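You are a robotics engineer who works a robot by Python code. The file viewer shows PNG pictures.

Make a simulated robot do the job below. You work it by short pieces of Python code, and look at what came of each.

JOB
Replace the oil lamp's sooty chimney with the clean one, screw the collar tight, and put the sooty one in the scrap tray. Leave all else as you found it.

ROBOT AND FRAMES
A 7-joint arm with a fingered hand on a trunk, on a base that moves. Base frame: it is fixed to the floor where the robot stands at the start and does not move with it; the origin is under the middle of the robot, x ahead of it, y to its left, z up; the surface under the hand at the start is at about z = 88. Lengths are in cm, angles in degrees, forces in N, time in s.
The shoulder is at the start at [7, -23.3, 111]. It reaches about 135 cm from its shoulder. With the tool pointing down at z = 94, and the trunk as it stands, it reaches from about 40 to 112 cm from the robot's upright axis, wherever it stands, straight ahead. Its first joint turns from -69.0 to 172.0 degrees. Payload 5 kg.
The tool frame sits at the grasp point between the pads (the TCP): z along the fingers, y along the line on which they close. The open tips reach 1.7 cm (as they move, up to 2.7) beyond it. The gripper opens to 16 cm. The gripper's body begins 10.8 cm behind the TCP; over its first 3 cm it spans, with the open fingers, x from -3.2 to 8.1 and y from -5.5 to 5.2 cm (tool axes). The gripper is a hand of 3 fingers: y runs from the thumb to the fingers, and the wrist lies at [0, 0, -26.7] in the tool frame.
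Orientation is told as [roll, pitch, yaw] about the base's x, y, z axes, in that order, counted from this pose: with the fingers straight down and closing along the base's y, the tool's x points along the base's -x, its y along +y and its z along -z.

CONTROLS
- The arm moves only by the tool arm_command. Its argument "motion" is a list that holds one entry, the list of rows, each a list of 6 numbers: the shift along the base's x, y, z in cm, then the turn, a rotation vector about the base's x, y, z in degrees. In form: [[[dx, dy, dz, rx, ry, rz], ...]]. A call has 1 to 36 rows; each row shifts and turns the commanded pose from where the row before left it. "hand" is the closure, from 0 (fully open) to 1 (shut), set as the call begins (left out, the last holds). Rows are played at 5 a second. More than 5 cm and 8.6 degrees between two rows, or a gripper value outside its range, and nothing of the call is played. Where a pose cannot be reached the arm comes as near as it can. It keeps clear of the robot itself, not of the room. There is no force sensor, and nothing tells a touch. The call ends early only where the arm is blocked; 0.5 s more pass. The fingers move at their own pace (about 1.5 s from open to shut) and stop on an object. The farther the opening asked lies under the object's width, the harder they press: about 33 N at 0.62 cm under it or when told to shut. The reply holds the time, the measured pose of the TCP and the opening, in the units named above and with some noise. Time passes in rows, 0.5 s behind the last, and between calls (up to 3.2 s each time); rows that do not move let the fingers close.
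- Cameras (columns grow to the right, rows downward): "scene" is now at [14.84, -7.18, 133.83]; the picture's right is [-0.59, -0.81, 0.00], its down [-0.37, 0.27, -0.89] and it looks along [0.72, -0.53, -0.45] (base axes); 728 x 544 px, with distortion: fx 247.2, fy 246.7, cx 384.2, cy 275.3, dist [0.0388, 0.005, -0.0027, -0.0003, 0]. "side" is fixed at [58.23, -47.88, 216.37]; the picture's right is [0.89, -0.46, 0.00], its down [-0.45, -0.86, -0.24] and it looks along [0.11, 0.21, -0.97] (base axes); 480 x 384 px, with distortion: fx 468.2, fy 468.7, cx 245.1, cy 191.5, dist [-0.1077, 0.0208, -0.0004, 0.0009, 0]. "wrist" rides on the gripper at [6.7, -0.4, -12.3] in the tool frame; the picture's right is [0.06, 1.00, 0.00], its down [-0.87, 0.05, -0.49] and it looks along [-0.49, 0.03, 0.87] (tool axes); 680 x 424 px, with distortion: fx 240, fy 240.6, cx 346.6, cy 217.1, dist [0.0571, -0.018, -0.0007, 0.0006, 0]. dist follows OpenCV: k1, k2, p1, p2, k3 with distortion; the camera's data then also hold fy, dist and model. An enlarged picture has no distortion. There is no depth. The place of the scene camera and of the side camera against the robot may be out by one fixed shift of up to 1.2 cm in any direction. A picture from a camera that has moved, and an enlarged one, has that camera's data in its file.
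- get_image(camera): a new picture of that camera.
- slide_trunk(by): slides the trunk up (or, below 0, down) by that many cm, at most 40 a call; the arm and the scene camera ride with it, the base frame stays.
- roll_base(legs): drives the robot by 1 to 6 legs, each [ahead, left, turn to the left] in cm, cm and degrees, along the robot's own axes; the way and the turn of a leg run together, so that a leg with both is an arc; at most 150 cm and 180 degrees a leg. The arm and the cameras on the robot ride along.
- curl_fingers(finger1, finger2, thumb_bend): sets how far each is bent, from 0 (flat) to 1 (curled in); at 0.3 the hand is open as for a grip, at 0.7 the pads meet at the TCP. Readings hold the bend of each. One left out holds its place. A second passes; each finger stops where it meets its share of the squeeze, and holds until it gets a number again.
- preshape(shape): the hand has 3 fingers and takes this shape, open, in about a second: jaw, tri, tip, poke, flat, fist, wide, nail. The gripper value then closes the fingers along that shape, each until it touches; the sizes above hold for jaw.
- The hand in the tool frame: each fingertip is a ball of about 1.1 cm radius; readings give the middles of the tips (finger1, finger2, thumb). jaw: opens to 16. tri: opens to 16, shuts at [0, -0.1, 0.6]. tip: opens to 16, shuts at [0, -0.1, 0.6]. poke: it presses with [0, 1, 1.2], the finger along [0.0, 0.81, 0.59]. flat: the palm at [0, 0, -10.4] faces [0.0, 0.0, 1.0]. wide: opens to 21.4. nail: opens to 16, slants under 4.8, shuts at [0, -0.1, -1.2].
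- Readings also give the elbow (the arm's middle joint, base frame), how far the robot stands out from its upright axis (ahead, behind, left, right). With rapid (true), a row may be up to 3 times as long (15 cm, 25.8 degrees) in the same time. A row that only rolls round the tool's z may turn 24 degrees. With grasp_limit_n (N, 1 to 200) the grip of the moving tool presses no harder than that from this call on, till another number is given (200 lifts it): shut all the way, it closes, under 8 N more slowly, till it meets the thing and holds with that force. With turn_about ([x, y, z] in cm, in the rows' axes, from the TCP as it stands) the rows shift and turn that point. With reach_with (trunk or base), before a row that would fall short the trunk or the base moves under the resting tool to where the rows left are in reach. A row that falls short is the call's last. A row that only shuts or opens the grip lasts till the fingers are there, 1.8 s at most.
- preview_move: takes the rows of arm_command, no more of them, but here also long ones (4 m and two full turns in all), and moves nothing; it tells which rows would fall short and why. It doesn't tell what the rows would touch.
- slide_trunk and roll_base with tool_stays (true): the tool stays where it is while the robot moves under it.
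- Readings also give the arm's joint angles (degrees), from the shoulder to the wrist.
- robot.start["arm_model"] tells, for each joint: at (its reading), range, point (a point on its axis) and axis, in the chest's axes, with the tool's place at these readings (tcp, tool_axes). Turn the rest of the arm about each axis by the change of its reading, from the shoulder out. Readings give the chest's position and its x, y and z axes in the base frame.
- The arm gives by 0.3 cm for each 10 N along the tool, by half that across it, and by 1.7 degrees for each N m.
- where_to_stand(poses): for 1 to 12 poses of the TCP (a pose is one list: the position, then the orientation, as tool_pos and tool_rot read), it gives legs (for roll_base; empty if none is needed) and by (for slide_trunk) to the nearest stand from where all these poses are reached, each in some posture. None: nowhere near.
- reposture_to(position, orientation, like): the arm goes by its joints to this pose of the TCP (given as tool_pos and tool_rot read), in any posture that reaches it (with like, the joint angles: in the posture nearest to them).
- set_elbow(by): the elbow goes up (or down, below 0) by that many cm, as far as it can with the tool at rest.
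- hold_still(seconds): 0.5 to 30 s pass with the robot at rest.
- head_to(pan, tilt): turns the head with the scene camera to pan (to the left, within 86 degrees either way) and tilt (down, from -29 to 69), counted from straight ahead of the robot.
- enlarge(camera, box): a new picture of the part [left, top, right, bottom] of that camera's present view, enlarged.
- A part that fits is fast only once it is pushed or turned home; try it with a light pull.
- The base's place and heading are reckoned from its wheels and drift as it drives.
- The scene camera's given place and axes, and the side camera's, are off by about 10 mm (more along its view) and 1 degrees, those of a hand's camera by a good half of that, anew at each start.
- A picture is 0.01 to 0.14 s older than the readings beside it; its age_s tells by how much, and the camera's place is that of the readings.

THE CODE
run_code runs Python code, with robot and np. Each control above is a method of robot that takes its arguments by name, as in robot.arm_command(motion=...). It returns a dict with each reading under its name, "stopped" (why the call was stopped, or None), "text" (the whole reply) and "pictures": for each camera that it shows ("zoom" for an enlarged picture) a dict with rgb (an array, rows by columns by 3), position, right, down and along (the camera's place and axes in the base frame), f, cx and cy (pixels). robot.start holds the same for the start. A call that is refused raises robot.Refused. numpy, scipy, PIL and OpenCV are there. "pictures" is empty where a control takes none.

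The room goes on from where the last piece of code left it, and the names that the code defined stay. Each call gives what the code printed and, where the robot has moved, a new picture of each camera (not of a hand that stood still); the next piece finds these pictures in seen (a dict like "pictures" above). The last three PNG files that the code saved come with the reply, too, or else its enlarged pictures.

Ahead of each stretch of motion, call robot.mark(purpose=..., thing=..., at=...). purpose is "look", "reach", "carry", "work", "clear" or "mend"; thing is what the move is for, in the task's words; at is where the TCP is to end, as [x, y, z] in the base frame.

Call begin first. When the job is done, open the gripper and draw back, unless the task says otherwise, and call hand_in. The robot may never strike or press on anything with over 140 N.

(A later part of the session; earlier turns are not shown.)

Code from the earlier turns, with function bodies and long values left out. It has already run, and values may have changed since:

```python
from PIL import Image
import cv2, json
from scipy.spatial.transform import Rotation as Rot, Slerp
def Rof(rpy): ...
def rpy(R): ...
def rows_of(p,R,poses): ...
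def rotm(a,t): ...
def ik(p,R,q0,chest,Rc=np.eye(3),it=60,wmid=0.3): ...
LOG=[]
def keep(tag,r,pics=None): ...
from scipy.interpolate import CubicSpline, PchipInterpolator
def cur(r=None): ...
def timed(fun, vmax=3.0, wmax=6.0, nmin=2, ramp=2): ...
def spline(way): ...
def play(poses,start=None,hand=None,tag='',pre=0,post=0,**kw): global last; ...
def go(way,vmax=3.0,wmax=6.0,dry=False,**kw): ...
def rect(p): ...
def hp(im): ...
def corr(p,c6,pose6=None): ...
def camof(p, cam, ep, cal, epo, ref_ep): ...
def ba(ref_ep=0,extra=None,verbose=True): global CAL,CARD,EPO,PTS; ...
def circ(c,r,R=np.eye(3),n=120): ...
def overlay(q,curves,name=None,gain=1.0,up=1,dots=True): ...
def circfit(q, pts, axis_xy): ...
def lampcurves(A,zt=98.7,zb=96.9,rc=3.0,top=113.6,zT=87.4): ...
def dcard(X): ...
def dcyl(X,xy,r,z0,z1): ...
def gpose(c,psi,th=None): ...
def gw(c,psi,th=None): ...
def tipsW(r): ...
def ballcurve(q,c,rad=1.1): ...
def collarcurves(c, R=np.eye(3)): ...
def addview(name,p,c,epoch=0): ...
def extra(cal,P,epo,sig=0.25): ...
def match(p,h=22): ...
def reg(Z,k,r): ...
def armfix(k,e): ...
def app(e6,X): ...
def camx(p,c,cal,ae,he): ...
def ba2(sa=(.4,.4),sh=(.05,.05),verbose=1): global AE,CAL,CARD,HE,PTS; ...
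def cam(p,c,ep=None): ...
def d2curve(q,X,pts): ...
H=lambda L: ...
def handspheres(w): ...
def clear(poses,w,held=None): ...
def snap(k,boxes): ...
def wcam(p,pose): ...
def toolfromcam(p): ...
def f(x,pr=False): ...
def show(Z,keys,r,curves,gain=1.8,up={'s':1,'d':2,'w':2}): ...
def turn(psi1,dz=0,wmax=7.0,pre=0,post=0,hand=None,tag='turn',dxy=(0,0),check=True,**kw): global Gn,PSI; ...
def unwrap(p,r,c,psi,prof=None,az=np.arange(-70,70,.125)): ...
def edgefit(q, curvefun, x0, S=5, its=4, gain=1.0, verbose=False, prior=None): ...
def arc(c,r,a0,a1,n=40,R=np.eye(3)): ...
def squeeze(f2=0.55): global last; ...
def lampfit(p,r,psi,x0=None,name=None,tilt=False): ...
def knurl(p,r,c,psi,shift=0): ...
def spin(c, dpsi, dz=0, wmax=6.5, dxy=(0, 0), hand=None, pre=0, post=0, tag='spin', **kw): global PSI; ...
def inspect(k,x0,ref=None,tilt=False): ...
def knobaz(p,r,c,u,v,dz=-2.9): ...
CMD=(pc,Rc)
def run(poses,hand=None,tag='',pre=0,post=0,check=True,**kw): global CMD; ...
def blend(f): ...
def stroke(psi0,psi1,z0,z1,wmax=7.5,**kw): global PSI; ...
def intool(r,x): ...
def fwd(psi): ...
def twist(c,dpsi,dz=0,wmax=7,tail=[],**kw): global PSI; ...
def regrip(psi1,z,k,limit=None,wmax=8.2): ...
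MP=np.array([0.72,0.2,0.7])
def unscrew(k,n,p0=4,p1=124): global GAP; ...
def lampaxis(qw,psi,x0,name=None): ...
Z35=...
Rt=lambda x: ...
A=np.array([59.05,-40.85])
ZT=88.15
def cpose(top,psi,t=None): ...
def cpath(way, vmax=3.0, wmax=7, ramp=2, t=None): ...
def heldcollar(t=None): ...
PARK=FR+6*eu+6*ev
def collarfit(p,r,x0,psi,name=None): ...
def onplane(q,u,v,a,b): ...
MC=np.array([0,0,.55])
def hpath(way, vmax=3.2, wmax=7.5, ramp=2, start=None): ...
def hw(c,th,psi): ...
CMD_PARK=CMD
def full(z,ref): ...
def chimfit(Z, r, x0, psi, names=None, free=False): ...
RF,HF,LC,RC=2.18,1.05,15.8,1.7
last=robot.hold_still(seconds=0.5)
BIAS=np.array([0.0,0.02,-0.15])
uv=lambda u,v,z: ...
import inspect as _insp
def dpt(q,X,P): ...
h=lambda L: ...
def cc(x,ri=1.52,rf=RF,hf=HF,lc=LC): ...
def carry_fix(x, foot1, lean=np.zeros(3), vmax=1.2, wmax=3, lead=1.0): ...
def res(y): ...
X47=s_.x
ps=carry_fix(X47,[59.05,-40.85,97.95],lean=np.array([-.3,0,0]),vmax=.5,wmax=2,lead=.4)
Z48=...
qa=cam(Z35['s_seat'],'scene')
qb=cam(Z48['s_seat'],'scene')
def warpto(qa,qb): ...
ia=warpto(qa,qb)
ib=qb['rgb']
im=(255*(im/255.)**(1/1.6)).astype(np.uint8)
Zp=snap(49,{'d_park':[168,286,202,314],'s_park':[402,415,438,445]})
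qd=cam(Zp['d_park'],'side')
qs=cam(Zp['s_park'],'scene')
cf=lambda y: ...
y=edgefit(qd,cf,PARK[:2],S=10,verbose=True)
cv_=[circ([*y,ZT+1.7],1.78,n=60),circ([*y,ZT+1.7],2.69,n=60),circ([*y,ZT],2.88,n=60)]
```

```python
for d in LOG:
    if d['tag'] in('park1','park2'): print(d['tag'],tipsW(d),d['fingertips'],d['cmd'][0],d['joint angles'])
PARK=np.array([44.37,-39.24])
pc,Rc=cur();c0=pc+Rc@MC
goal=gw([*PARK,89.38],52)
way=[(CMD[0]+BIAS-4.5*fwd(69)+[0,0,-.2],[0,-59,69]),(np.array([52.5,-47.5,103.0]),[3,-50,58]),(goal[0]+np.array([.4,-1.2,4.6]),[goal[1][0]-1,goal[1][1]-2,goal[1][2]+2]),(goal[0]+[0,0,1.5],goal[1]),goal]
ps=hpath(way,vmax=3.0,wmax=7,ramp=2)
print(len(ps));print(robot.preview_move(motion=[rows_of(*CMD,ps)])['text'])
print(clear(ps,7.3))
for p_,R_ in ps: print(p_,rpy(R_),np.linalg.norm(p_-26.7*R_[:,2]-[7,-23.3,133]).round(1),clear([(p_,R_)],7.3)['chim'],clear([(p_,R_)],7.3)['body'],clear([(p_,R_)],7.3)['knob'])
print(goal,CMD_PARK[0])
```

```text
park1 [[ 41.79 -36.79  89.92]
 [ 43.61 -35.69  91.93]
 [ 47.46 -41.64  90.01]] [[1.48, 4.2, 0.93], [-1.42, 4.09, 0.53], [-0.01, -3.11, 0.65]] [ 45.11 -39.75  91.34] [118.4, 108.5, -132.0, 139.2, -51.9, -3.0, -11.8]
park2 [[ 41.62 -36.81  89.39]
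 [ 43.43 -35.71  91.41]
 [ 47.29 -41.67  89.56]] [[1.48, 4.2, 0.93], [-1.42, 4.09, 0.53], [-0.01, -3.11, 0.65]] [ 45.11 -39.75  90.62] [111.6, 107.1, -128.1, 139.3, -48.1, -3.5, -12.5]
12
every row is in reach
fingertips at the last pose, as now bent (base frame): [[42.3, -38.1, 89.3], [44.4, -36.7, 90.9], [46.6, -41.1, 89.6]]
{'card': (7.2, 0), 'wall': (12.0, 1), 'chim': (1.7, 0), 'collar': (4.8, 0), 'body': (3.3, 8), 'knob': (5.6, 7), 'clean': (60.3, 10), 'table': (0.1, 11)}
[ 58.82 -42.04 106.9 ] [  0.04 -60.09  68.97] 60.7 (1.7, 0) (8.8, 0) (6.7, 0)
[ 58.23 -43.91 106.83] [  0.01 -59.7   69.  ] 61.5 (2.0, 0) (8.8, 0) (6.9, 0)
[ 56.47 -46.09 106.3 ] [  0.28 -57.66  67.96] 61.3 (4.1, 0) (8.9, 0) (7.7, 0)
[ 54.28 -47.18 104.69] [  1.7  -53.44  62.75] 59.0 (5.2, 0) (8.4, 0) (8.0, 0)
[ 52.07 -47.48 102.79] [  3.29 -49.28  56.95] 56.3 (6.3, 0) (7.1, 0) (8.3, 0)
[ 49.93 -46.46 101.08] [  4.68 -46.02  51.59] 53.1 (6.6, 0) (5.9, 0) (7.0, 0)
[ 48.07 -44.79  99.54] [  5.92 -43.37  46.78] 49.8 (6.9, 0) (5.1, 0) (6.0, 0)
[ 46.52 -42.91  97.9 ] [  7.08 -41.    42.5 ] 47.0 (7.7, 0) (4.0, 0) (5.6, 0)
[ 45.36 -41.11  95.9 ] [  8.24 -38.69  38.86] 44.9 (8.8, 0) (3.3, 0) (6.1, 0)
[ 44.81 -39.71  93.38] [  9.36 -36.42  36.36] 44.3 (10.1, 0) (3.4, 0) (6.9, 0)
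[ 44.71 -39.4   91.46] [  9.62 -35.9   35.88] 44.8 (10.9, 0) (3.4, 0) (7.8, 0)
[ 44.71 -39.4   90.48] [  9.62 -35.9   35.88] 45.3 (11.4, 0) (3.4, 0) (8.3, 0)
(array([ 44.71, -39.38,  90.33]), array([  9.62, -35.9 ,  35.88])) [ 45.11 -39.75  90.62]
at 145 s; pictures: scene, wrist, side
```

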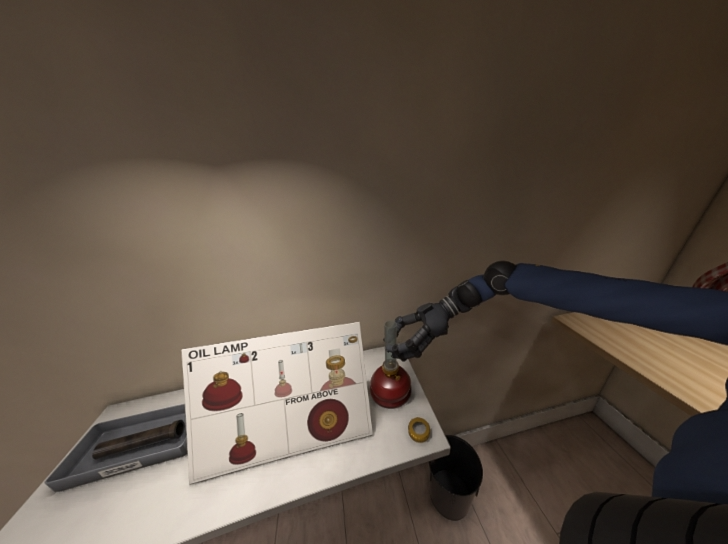

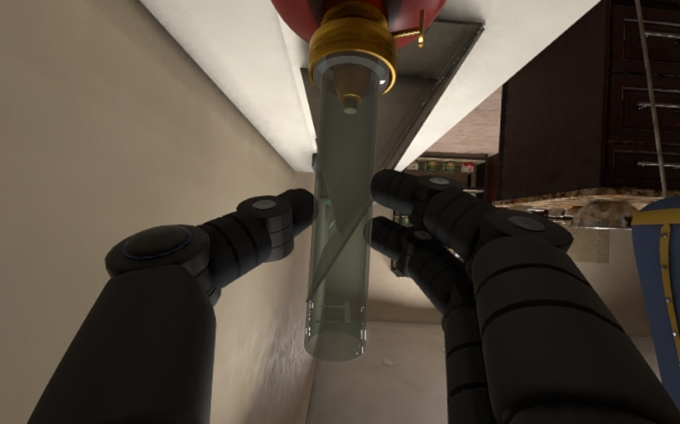

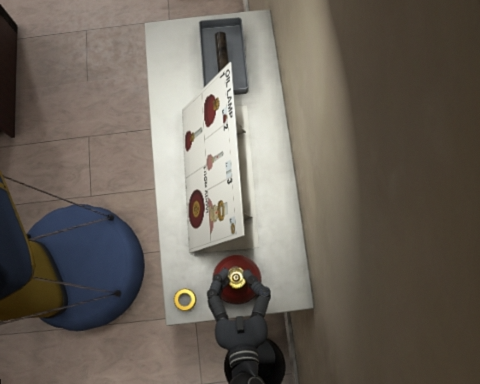

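```python
goal=gw([*PARK,89.45],52)
way=[(CMD[0]+BIAS-4.5*fwd(69)+[0,0,-.2],[0,-59,69]),(np.array([52.5,-47.5,103.0]),[3,-50,58]),(goal[0]+np.array([.4,-1.2,5.2]),[goal[1][0]-1,goal[1][1]-2,goal[1][2]+2]),(goal[0]+[0,0,2.2],goal[1]),(goal[0]+[0,0,1.0],goal[1])]
ps=hpath(way,vmax=2.8,wmax=7,ramp=2);pe,Re=ps[-1]
ps+= [(pe+[0,0,-.6],Re),(pe+[0,0,-1.0],Re)]
print([round(p_[2],2) for p_,_ in ps])
robot.mark(purpose='reach',thing='collar',at=list(map(float,ps[-1][0])))
r=run(ps,hand=0.545,pre=1,tag='to collar',grasp_limit_n=16);PSI=52
Z50=snap(50,{'w_c':[290,120,420,240],'d_park':[164,282,206,318],'s_park':[395,405,445,445],'d_c':[214,258,266,300],'s_c':[366,290,466,380]})
xc=collarfit(Z50['w_c'],last,[*PARK,89.85],52,'a.png');print(tipsW(last))
overlay(Z50['d_park'],[],'b.png',1.5,2);overlay(cam(Z50['s_c'],'scene'),[circ([*A,114.0],RC,n=60),circ([*A,99.0],2.45,n=60)],'c.png',1.5,2)
```

```text
[np.float64(106.9), np.float64(106.85), np.float64(106.55), np.float64(105.29), np.float64(103.66), np.float64(102.07), np.float64(100.74), np.float64(99.48), np.float64(98.08), np.float64(96.32), np.float64(94.11), np.float64(92.42), np.float64(91.55), np.float64(90.95), np.float64(90.55)]
to collar t 150.0 pos [44.62, -39.4, 90.58] rot [8.9, -36.2, 36.3] w 7.19 bend [0.52, 0.52, 0.52] q [107.9, 106.5, -126.2, 139.8, -46.3, -4.3, -12.6] stopped None
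   read-cmd [-0.09 -0.    0.03] [-0.3  -0.58 -0.  ] 
collar [ 44.34 -39.28  89.98  -0.13  -0.09] in tool [0.48 0.2  0.43]
[[ 40.75 -36.43  89.83]
 [ 42.59 -35.    91.56]
 [ 47.92 -42.66  89.63]]
at 150 s; pictures: scene, wrist, side, a.png, b.png, c.png
```

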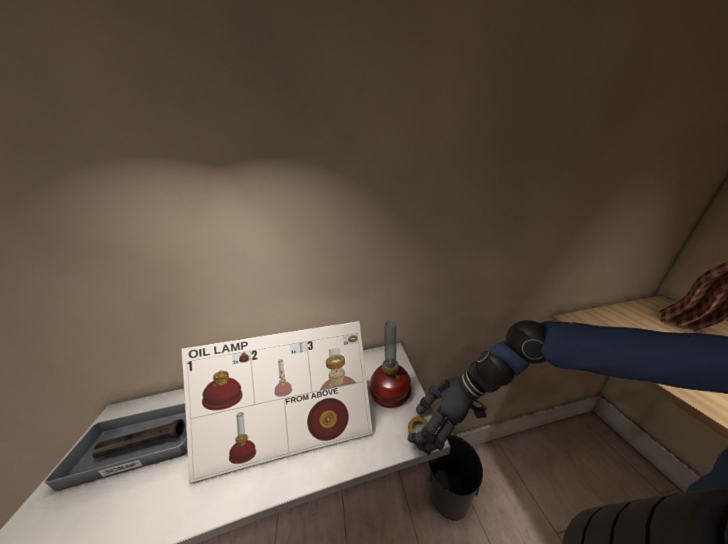

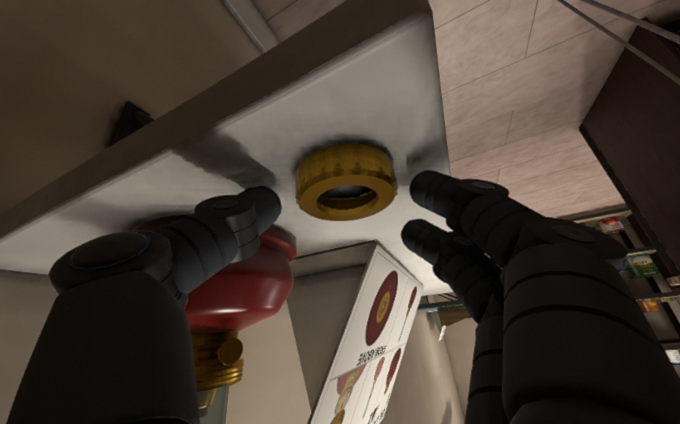

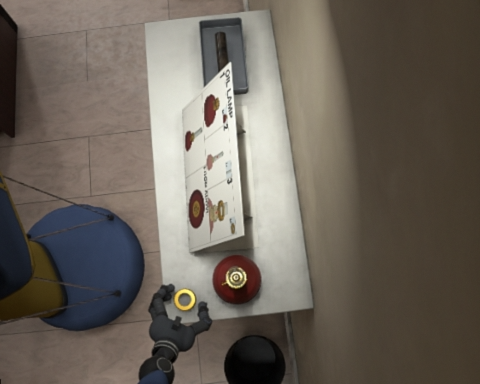

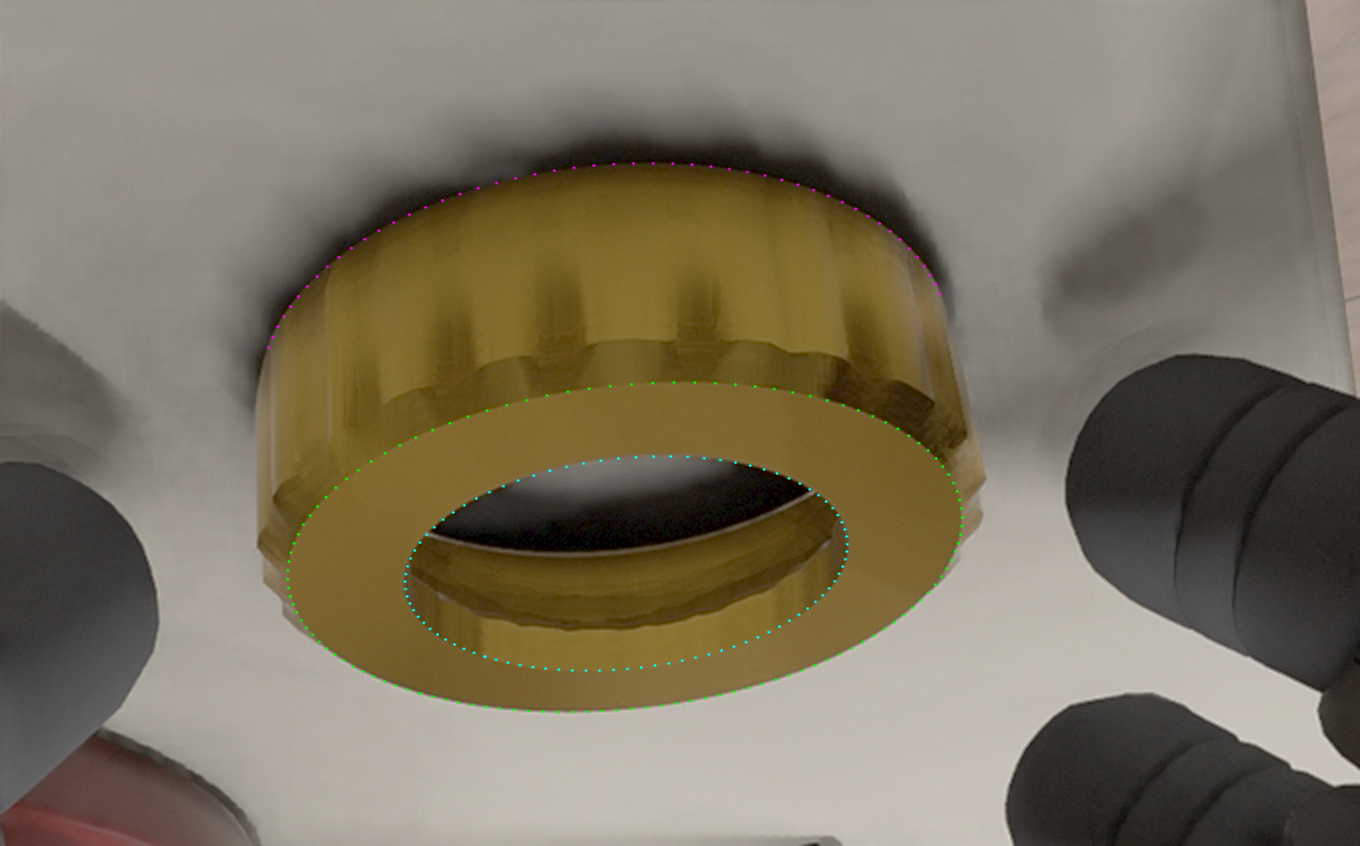

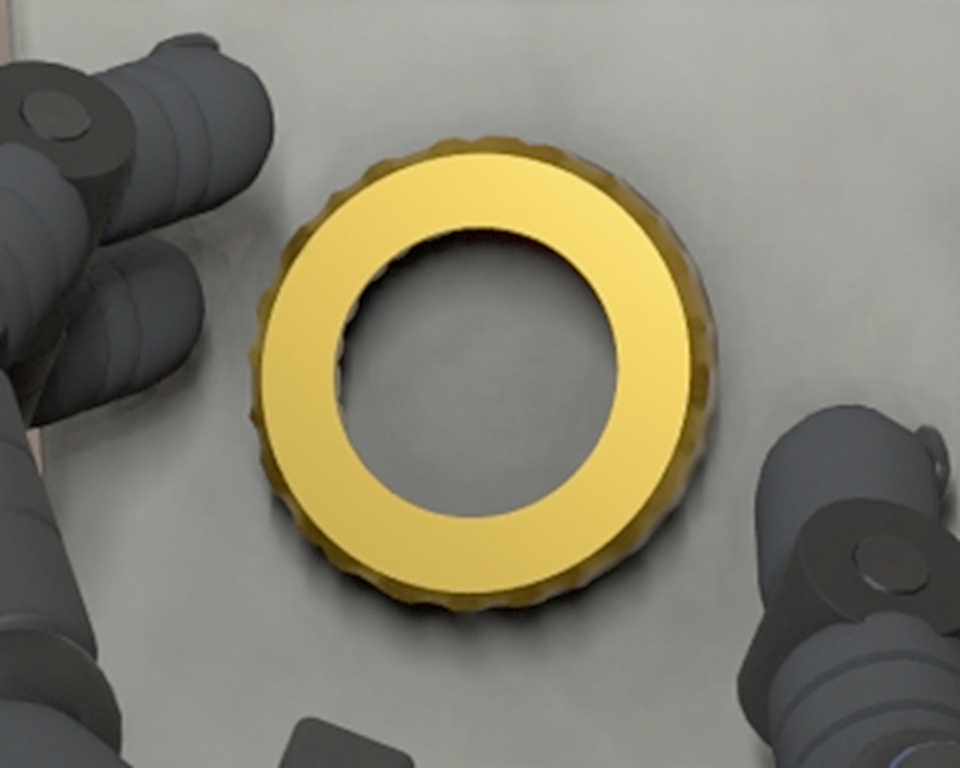

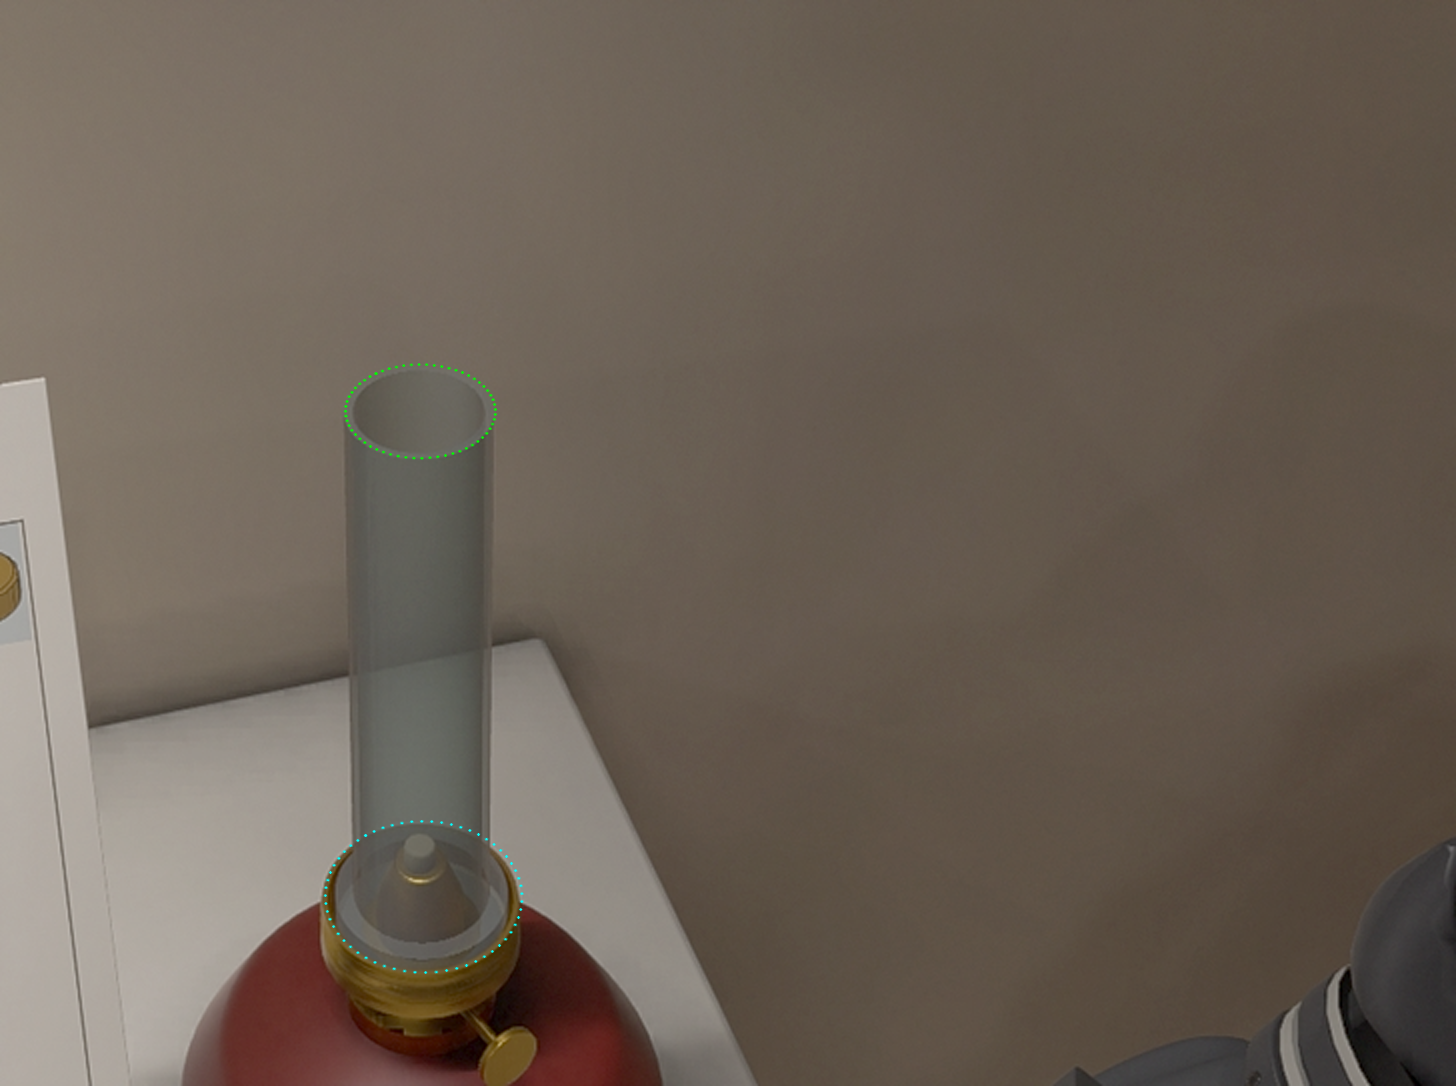

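```python
pe,Re=CMD
ps=[(pe+.15*fwd(52)+[0,0,-.25],Re)]
robot.mark(purpose='reach',thing='collar',at=list(map(float,ps[-1][0])))
r=run(ps,tag='down')
squeeze()
Z51=snap(51,{'w_c':[290,120,420,240],'d_park':[164,282,206,318],'s_park':[395,405,445,445]})
xc=collarfit(Z51['w_c'],last,xc,52,'a.png');print(tipsW(last),last['tool_pos'],last['tool_rot'])
overlay(Z51['d_park'],[],'b.png',1.5,2);overlay(Z51['s_park'],[],'c.png',1.5,2)
```

```text
down t 150.7 pos [44.6, -39.4, 90.37] rot [8.6, -36.3, 36.3] w 7.22 bend [0.52, 0.52, 0.52] q [107.8, 106.4, -126.4, 139.9, -46.0, -4.7, -12.7] stopped None
   read-cmd [-0.21 -0.12  0.07] [-0.43 -0.81 -0.18] 
squeeze t 151.8 [0.58, 0.55, 0.56] [[1.47, 3.39, 0.83], [-1.51, 4.05, 0.58], [-0.04, -4.06, 0.6]] w 6.17 pinch [ 44.66 -39.67  89.38] z [89.29 91.34 89.46] sep 7.6 None
collar [ 44.64 -39.61  89.83   0.01  -0.12] in tool [ 0.43 -0.22  0.38]
[[ 41.77 -37.21  89.29]
 [ 43.17 -35.42  91.34]
 [ 47.56 -42.14  89.46]] [44.63, -39.42, 90.41] [8.7, -36.4, 36.3]
at 152 s; pictures: scene, wrist, side, a.png, b.png, c.png
```

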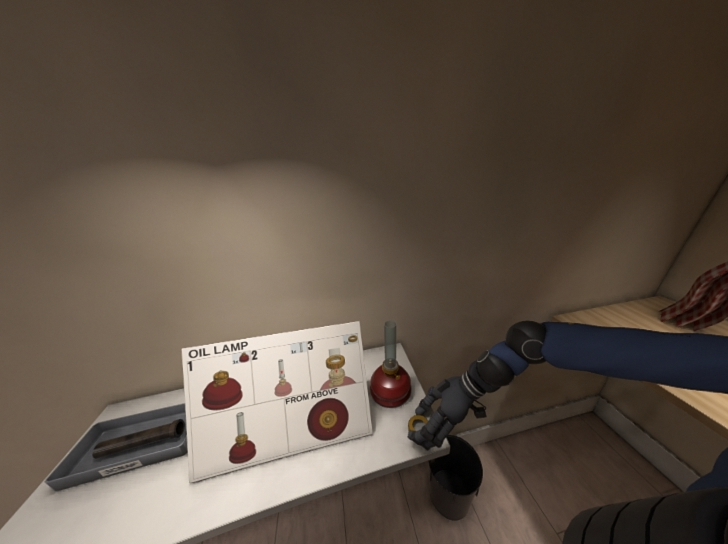

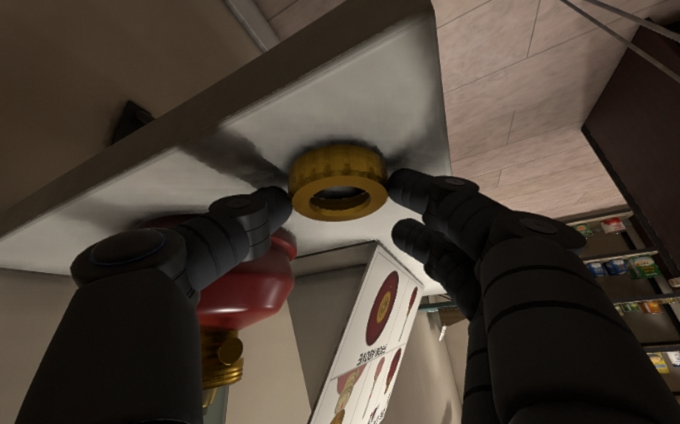

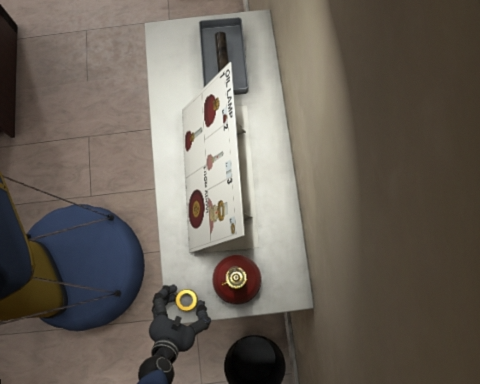

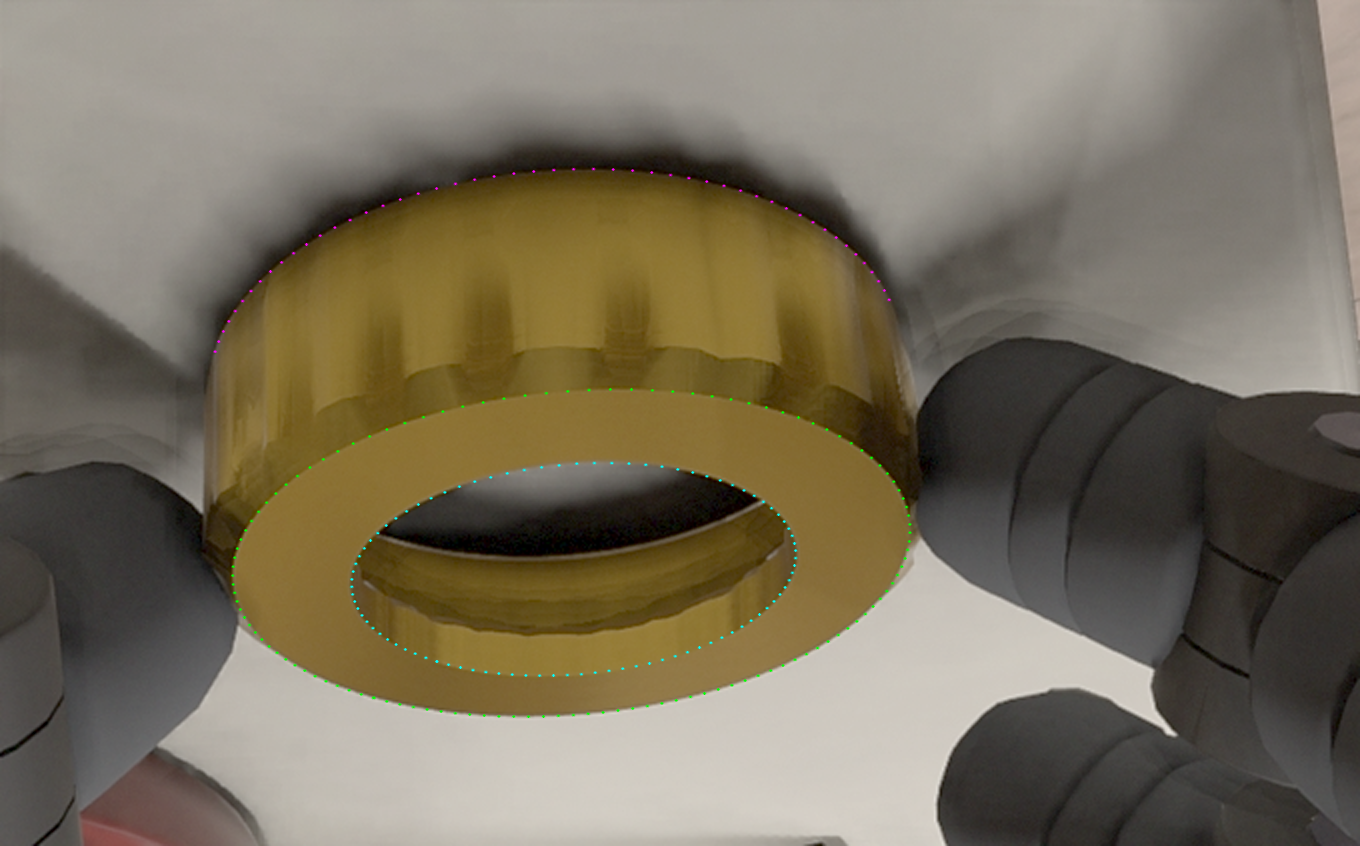

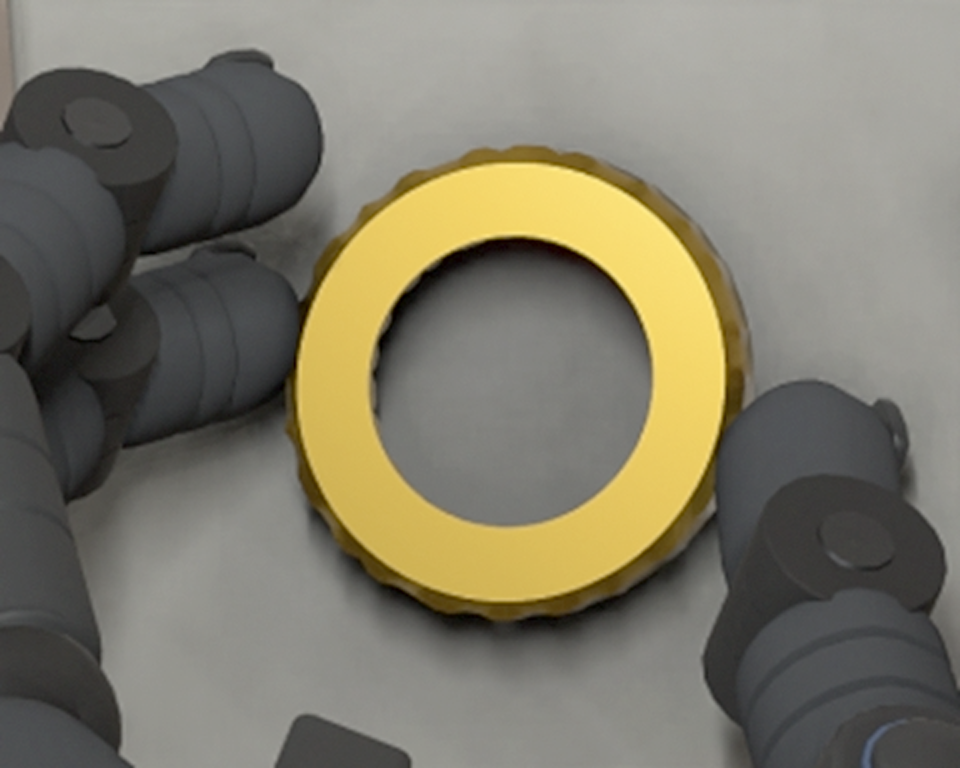

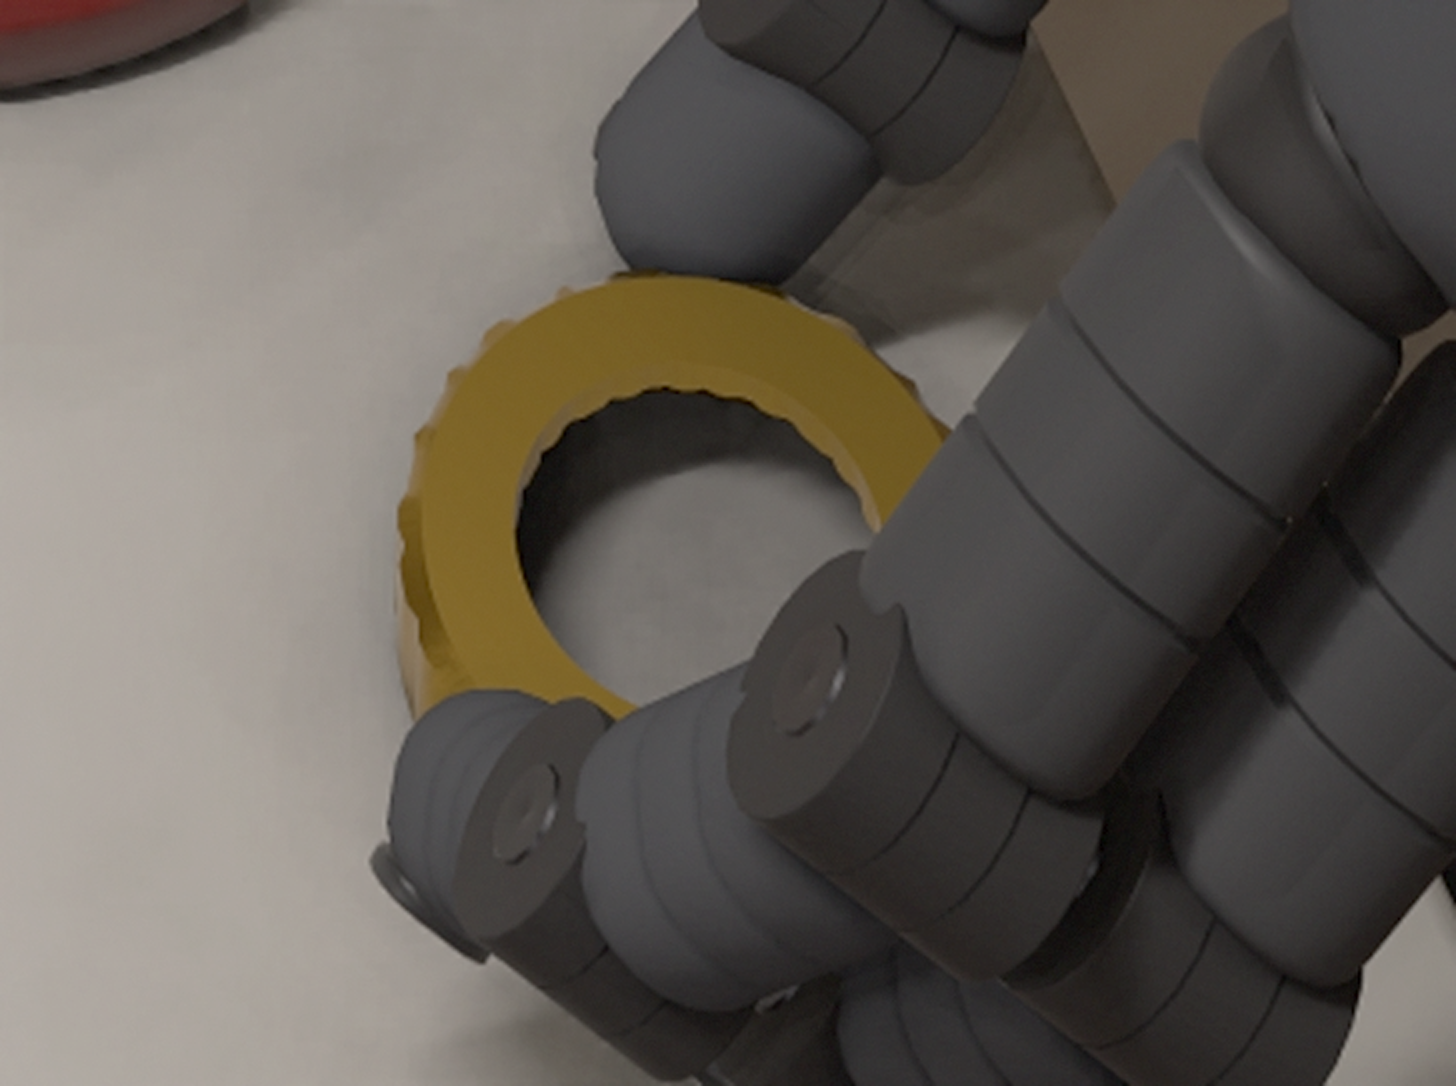

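```python
pe,Re=CMD
ps=[(pe+[0,0,z_],Re) for z_ in (.4,1.1,1.9,2.6)]
robot.mark(purpose='carry',thing='collar',at=list(map(float,cpose([*A,100.8],124)[0])))
r=run(ps,tag='lift collar2')
Z52=snap(52,{'w_c':[290,120,420,240],'d_park':[162,282,204,318]})
xc=collarfit(Z52['w_c'],last,cur()[0]+cur()[1]@np.array([.45,.1,.38]),52,'a.png');print(tipsW(last),last['fingertips'])
overlay(Z52['d_park'],[],'b.png',1.5,2)
```

```text
lift collar2 t 153.1 pos [44.81, -39.22, 92.72] rot [9.1, -36.1, 36.0] w 6.05 bend [0.57, 0.55, 0.59] q [107.9, 106.6, -122.4, 140.9, -49.0, -2.7, -9.8] stopped None
   read-cmd [ 0.    0.06 -0.18] [-0.22 -0.41 -0.18] 
collar [ 44.76 -39.18  92.    -2.     2.42] in tool [ 0.44 -0.03  0.57]
[[ 41.81 -36.84  91.57]
 [ 43.36 -35.22  93.66]
 [ 47.65 -41.85  91.64]] [[1.51, 3.59, 0.9], [-1.51, 4.05, 0.58], [0.03, -3.96, 0.7]]
at 153 s; pictures: scene, wrist, side, a.png, b.png
```

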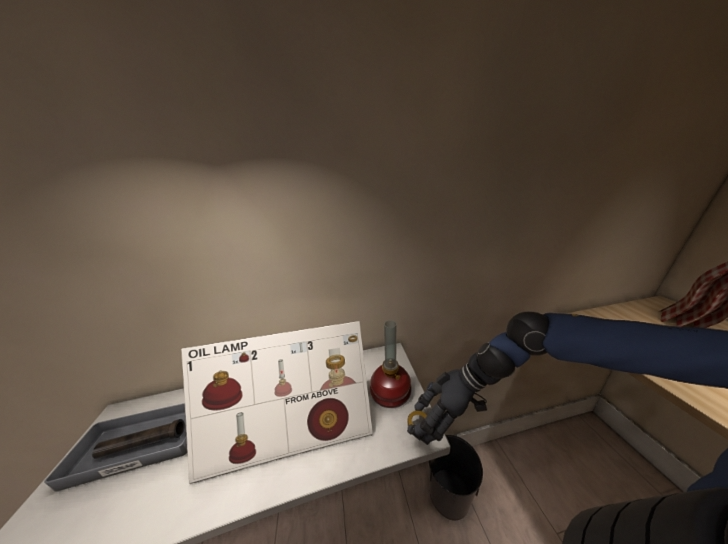

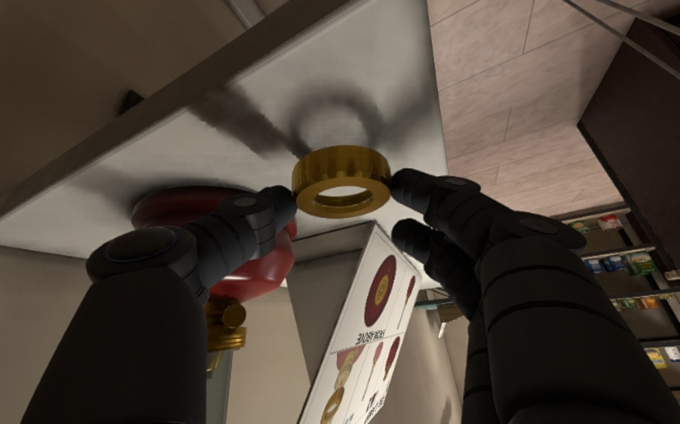

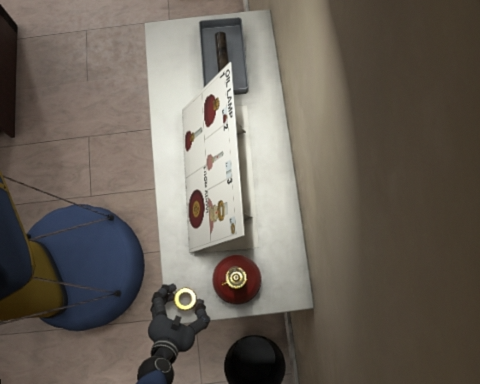

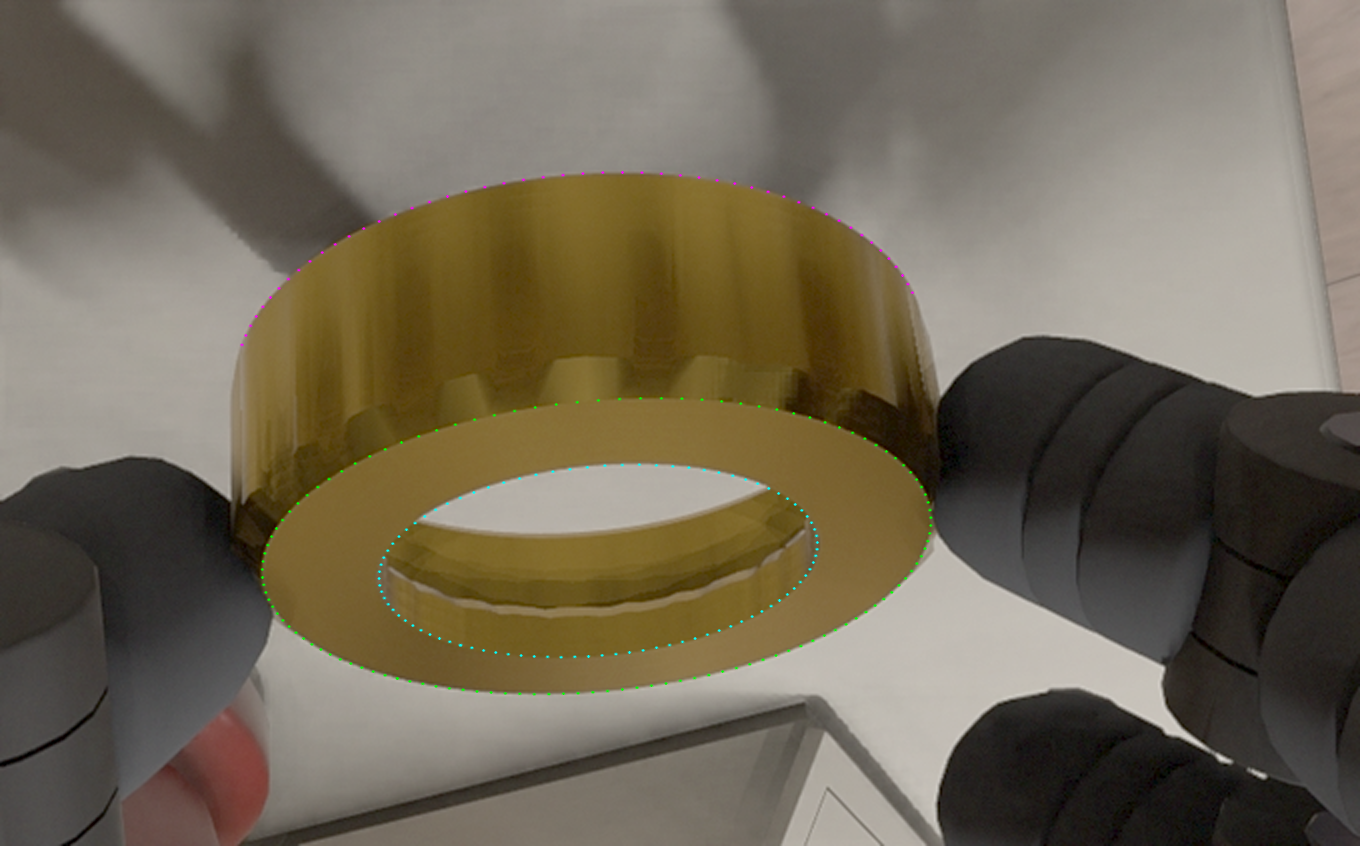

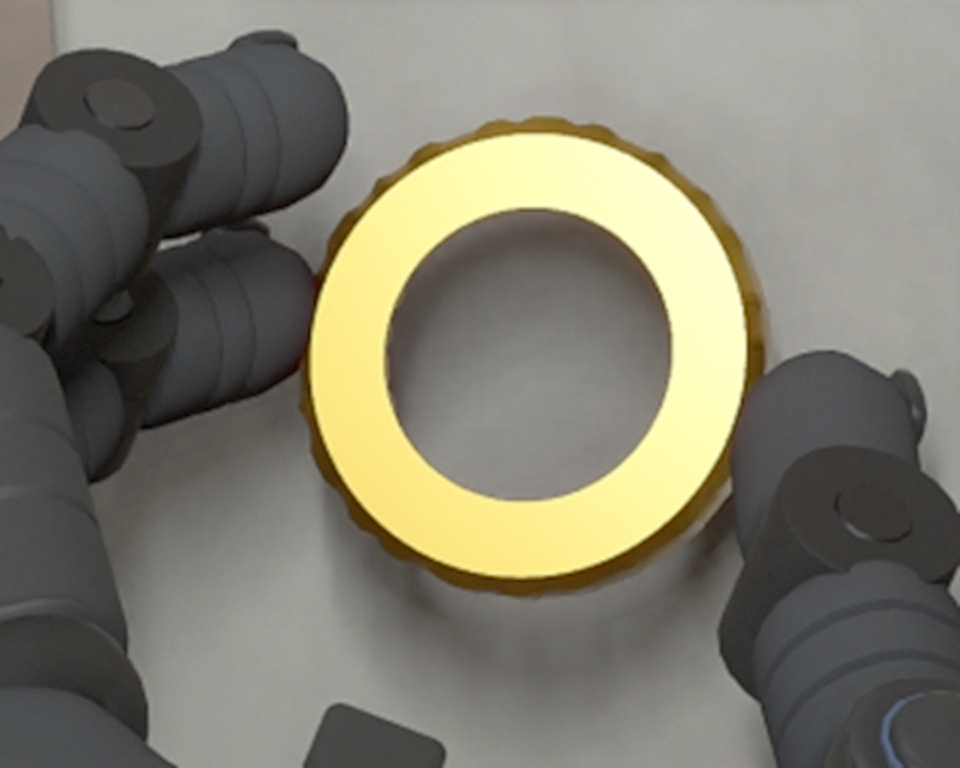

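```python
def held_frame(xc,r=None):
    p_,R_=cur(r);return R_.T@(xc[:3]-p_),R_.T@Rt(xc)[:,2]
def lpose(top,psi,t,n):
    R=gpose([0,0,0],psi)[1];u=R@n;w=np.cross(u,[0,0,1]);Q=Rot.from_rotvec(w/max(np.linalg.norm(w),1e-9)*np.arcsin(np.linalg.norm(w))).as_matrix();R=Q@R
    return np.array(top,float)-R@t,R
def lpath(way,t,n,vmax=3.0,wmax=7,ramp=2):
    W=np.array(way,float);d=np.r_[0,np.cumsum(np.linalg.norm(np.diff(W[:,:3],axis=0),axis=1)+.2*abs(np.diff(W[:,3]))+1e-6)];f=PchipInterpolator(d/d[-1],W)
    return timed(blend(lambda s:lpose(f(s)[:3]-BIAS,float(f(s)[3]),t,n)),vmax,wmax,ramp=ramp)
tH,nH=held_frame(xc);print(tH,nH,gpose([0,0,0],0)[1][2])
st=CMD[0]+CMD[1]@tH+BIAS
ps=lpath([[*st,52],[46.3,-41.0,99,60],[50,-42.5,109,84],[55,-42,117,110],[58.4,-41.0,118,122],[*A,117.0,124]],tH,nH,vmax=2.8,wmax=7)
print(len(ps),robot.preview_move(motion=[rows_of(*CMD,ps)])['text'])
print(clear(ps,6,heldcollar(tH)))
for p_,R_ in ps: print(p_+R_@tH,rpy(R_),np.linalg.norm(p_-26.7*R_[:,2]-[7,-23.3,133]).round(1),clear([(p_,R_)],6,heldcollar(tH))['chim'][0])
print(clear([lpose([*A,100.5],s,tH,nH) for s in (124,64,4)],6))
```

```text
[ 0.44 -0.03  0.57] [-0.63  0.13 -0.76] [-0.59  0.14 -0.8 ]
15 every row is in reach
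fingertips at the last pose, as now bent (base frame): [[55.8, -42.9, 116.5], [54.8, -41.1, 118.7], [62.4, -39.0, 116.7]]
{'card': (4.0, 14), 'wall': (0.9, 14), 'chim': (-0.1, 9), 'collar': (5.1, 4), 'body': (3.3, 1), 'knob': (5.2, 3), 'clean': (60.0, 14), 'table': (3.1, 0)}
[ 44.9  -39.48  93.03] [  9.67 -35.95  36.55] 44.3 9.9
[ 45.24 -39.95  94.72] [  9.74 -36.26  38.12] 44.6 8.8
[ 45.81 -40.61  97.25] [  9.77 -37.13  41.07] 45.4 7.5
[ 46.48 -41.14  99.79] [  9.65 -38.23  44.9 ] 46.6 6.7
[ 47.26 -41.64 102.3 ] [  9.42 -39.08  49.98] 48.3 5.8
[ 48.14 -42.1  104.79] [  9.36 -39.23  56.02] 50.4 4.7
[ 49.13 -42.43 107.23] [  9.36 -39.23  62.65] 52.8 3.6
[ 50.22 -42.52 109.62] [  9.36 -39.23  69.34] 55.2 2.2
[ 51.34 -42.47 112.05] [  9.36 -39.23  75.79] 57.5 0.9
[ 52.55 -42.35 114.4 ] [  9.36 -39.23  82.41] 59.9 -0.1
[ 53.9  -42.17 116.27] [  9.36 -39.23  89.1 ] 62.4 0.9
[ 55.43 -41.93 117.36] [  9.36 -39.23  95.79] 64.9 1.6
[ 57.32 -41.35 118.  ] [  9.36 -39.23 102.49] 67.4 2.1
[ 58.66 -40.96 117.95] [  9.36 -39.23 106.85] 69.1 2.0
[ 59.05 -40.87 117.15] [  9.36 -39.23 108.04] 69.5 1.3
{'card': (1.7, 2), 'wall': (0.9, 0), 'chim': (1.3, 2), 'collar': (0.2, 0), 'body': (3.8, 2), 'knob': (2.1, 1), 'clean': (55.5, 2), 'table': (11.0, 0)}
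at 153 s; pictures: scene, wrist, side
```

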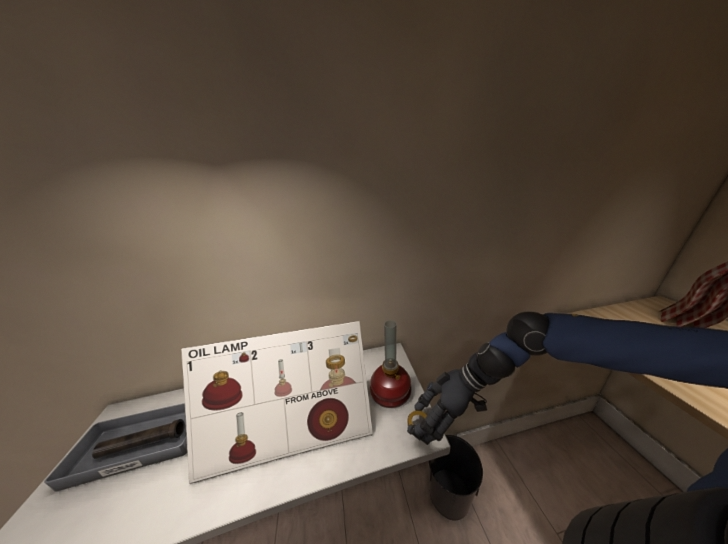

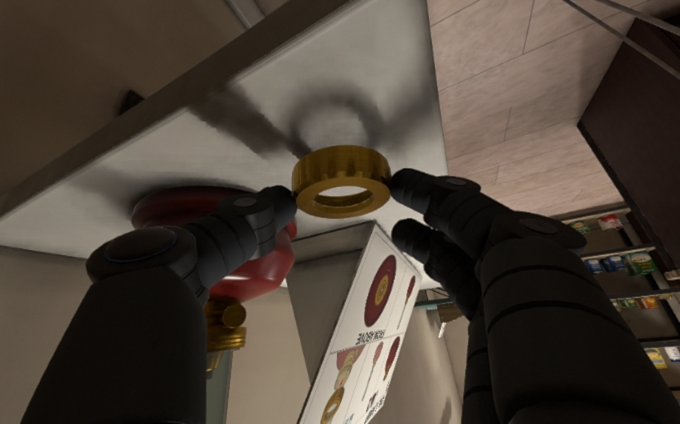

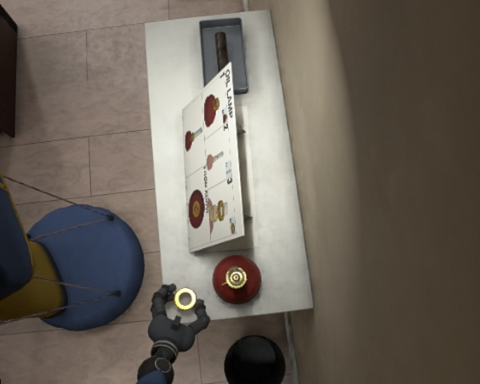

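```python
ps=lpath([[*st,52],[46.0,-41.0,99,62],[47.8,-42,109,82],[51.5,-42,118,100],[57.2,-41.1,119.3,113],[*A,117.2,116]],tH,nH,vmax=2.9,wmax=7)
cl=clear(ps[:-1],6,heldcollar(tH));print(len(ps),cl,min(np.linalg.norm(p_-26.7*R_[:,2]-[7,-23.3,133]) for p_,R_ in ps))
assert cl['chim'][0]>1.5 and cl['wall'][0]>2
robot.mark(purpose='carry',thing='collar',at=list(map(float,lpose([*A,100.8],116,tH,nH)[0])))
r=run(ps,tag='collar over');PSI=116
Z53=snap(53,{'w_c':[290,120,420,240],'w_t':[270,80,430,240],'d_c':[214,250,266,292],'s_c':[366,290,426,345]})
xc=collarfit(Z53['w_c'],last,cur()[0]+cur()[1]@tH,116,'a.png');print(tipsW(last),last['fingertips'])
overlay(Z53['d_c'],[],'b.png',1.2,3);overlay(Z53['w_t'],[],'c.png',1.6,2)
```

```text
15 {'card': (5.1, 13), 'wall': (3.0, 13), 'chim': (2.3, 13), 'collar': (5.7, 3), 'body': (3.3, 1), 'knob': (5.3, 2), 'clean': (60.7, 0), 'table': (3.1, 0)} 44.4013493977095
collar over t 157.4 pos [59.09, -40.95, 118.05] rot [9.4, -39.5, 99.8] w 6.05 bend [0.57, 0.55, 0.59] q [132.9, 68.7, -126.8, 106.3, -80.4, 54.3, -64.7] stopped None
   read-cmd [-0.03 -0.07 -0.02] [ 0.26  0.08 -0.21] 
collar [ 59.01 -40.95 117.3   -2.    -0.95] in tool [ 0.46 -0.02  0.59]
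[[ 55.62 -42.54 116.86]
 [ 54.87 -40.55 119.08]
 [ 62.53 -39.6  117.06]] [[1.51, 3.59, 0.9], [-1.51, 4.05, 0.58], [0.06, -3.77, 0.63]]
at 157 s; pictures: scene, wrist, side, a.png, b.png, c.png
```

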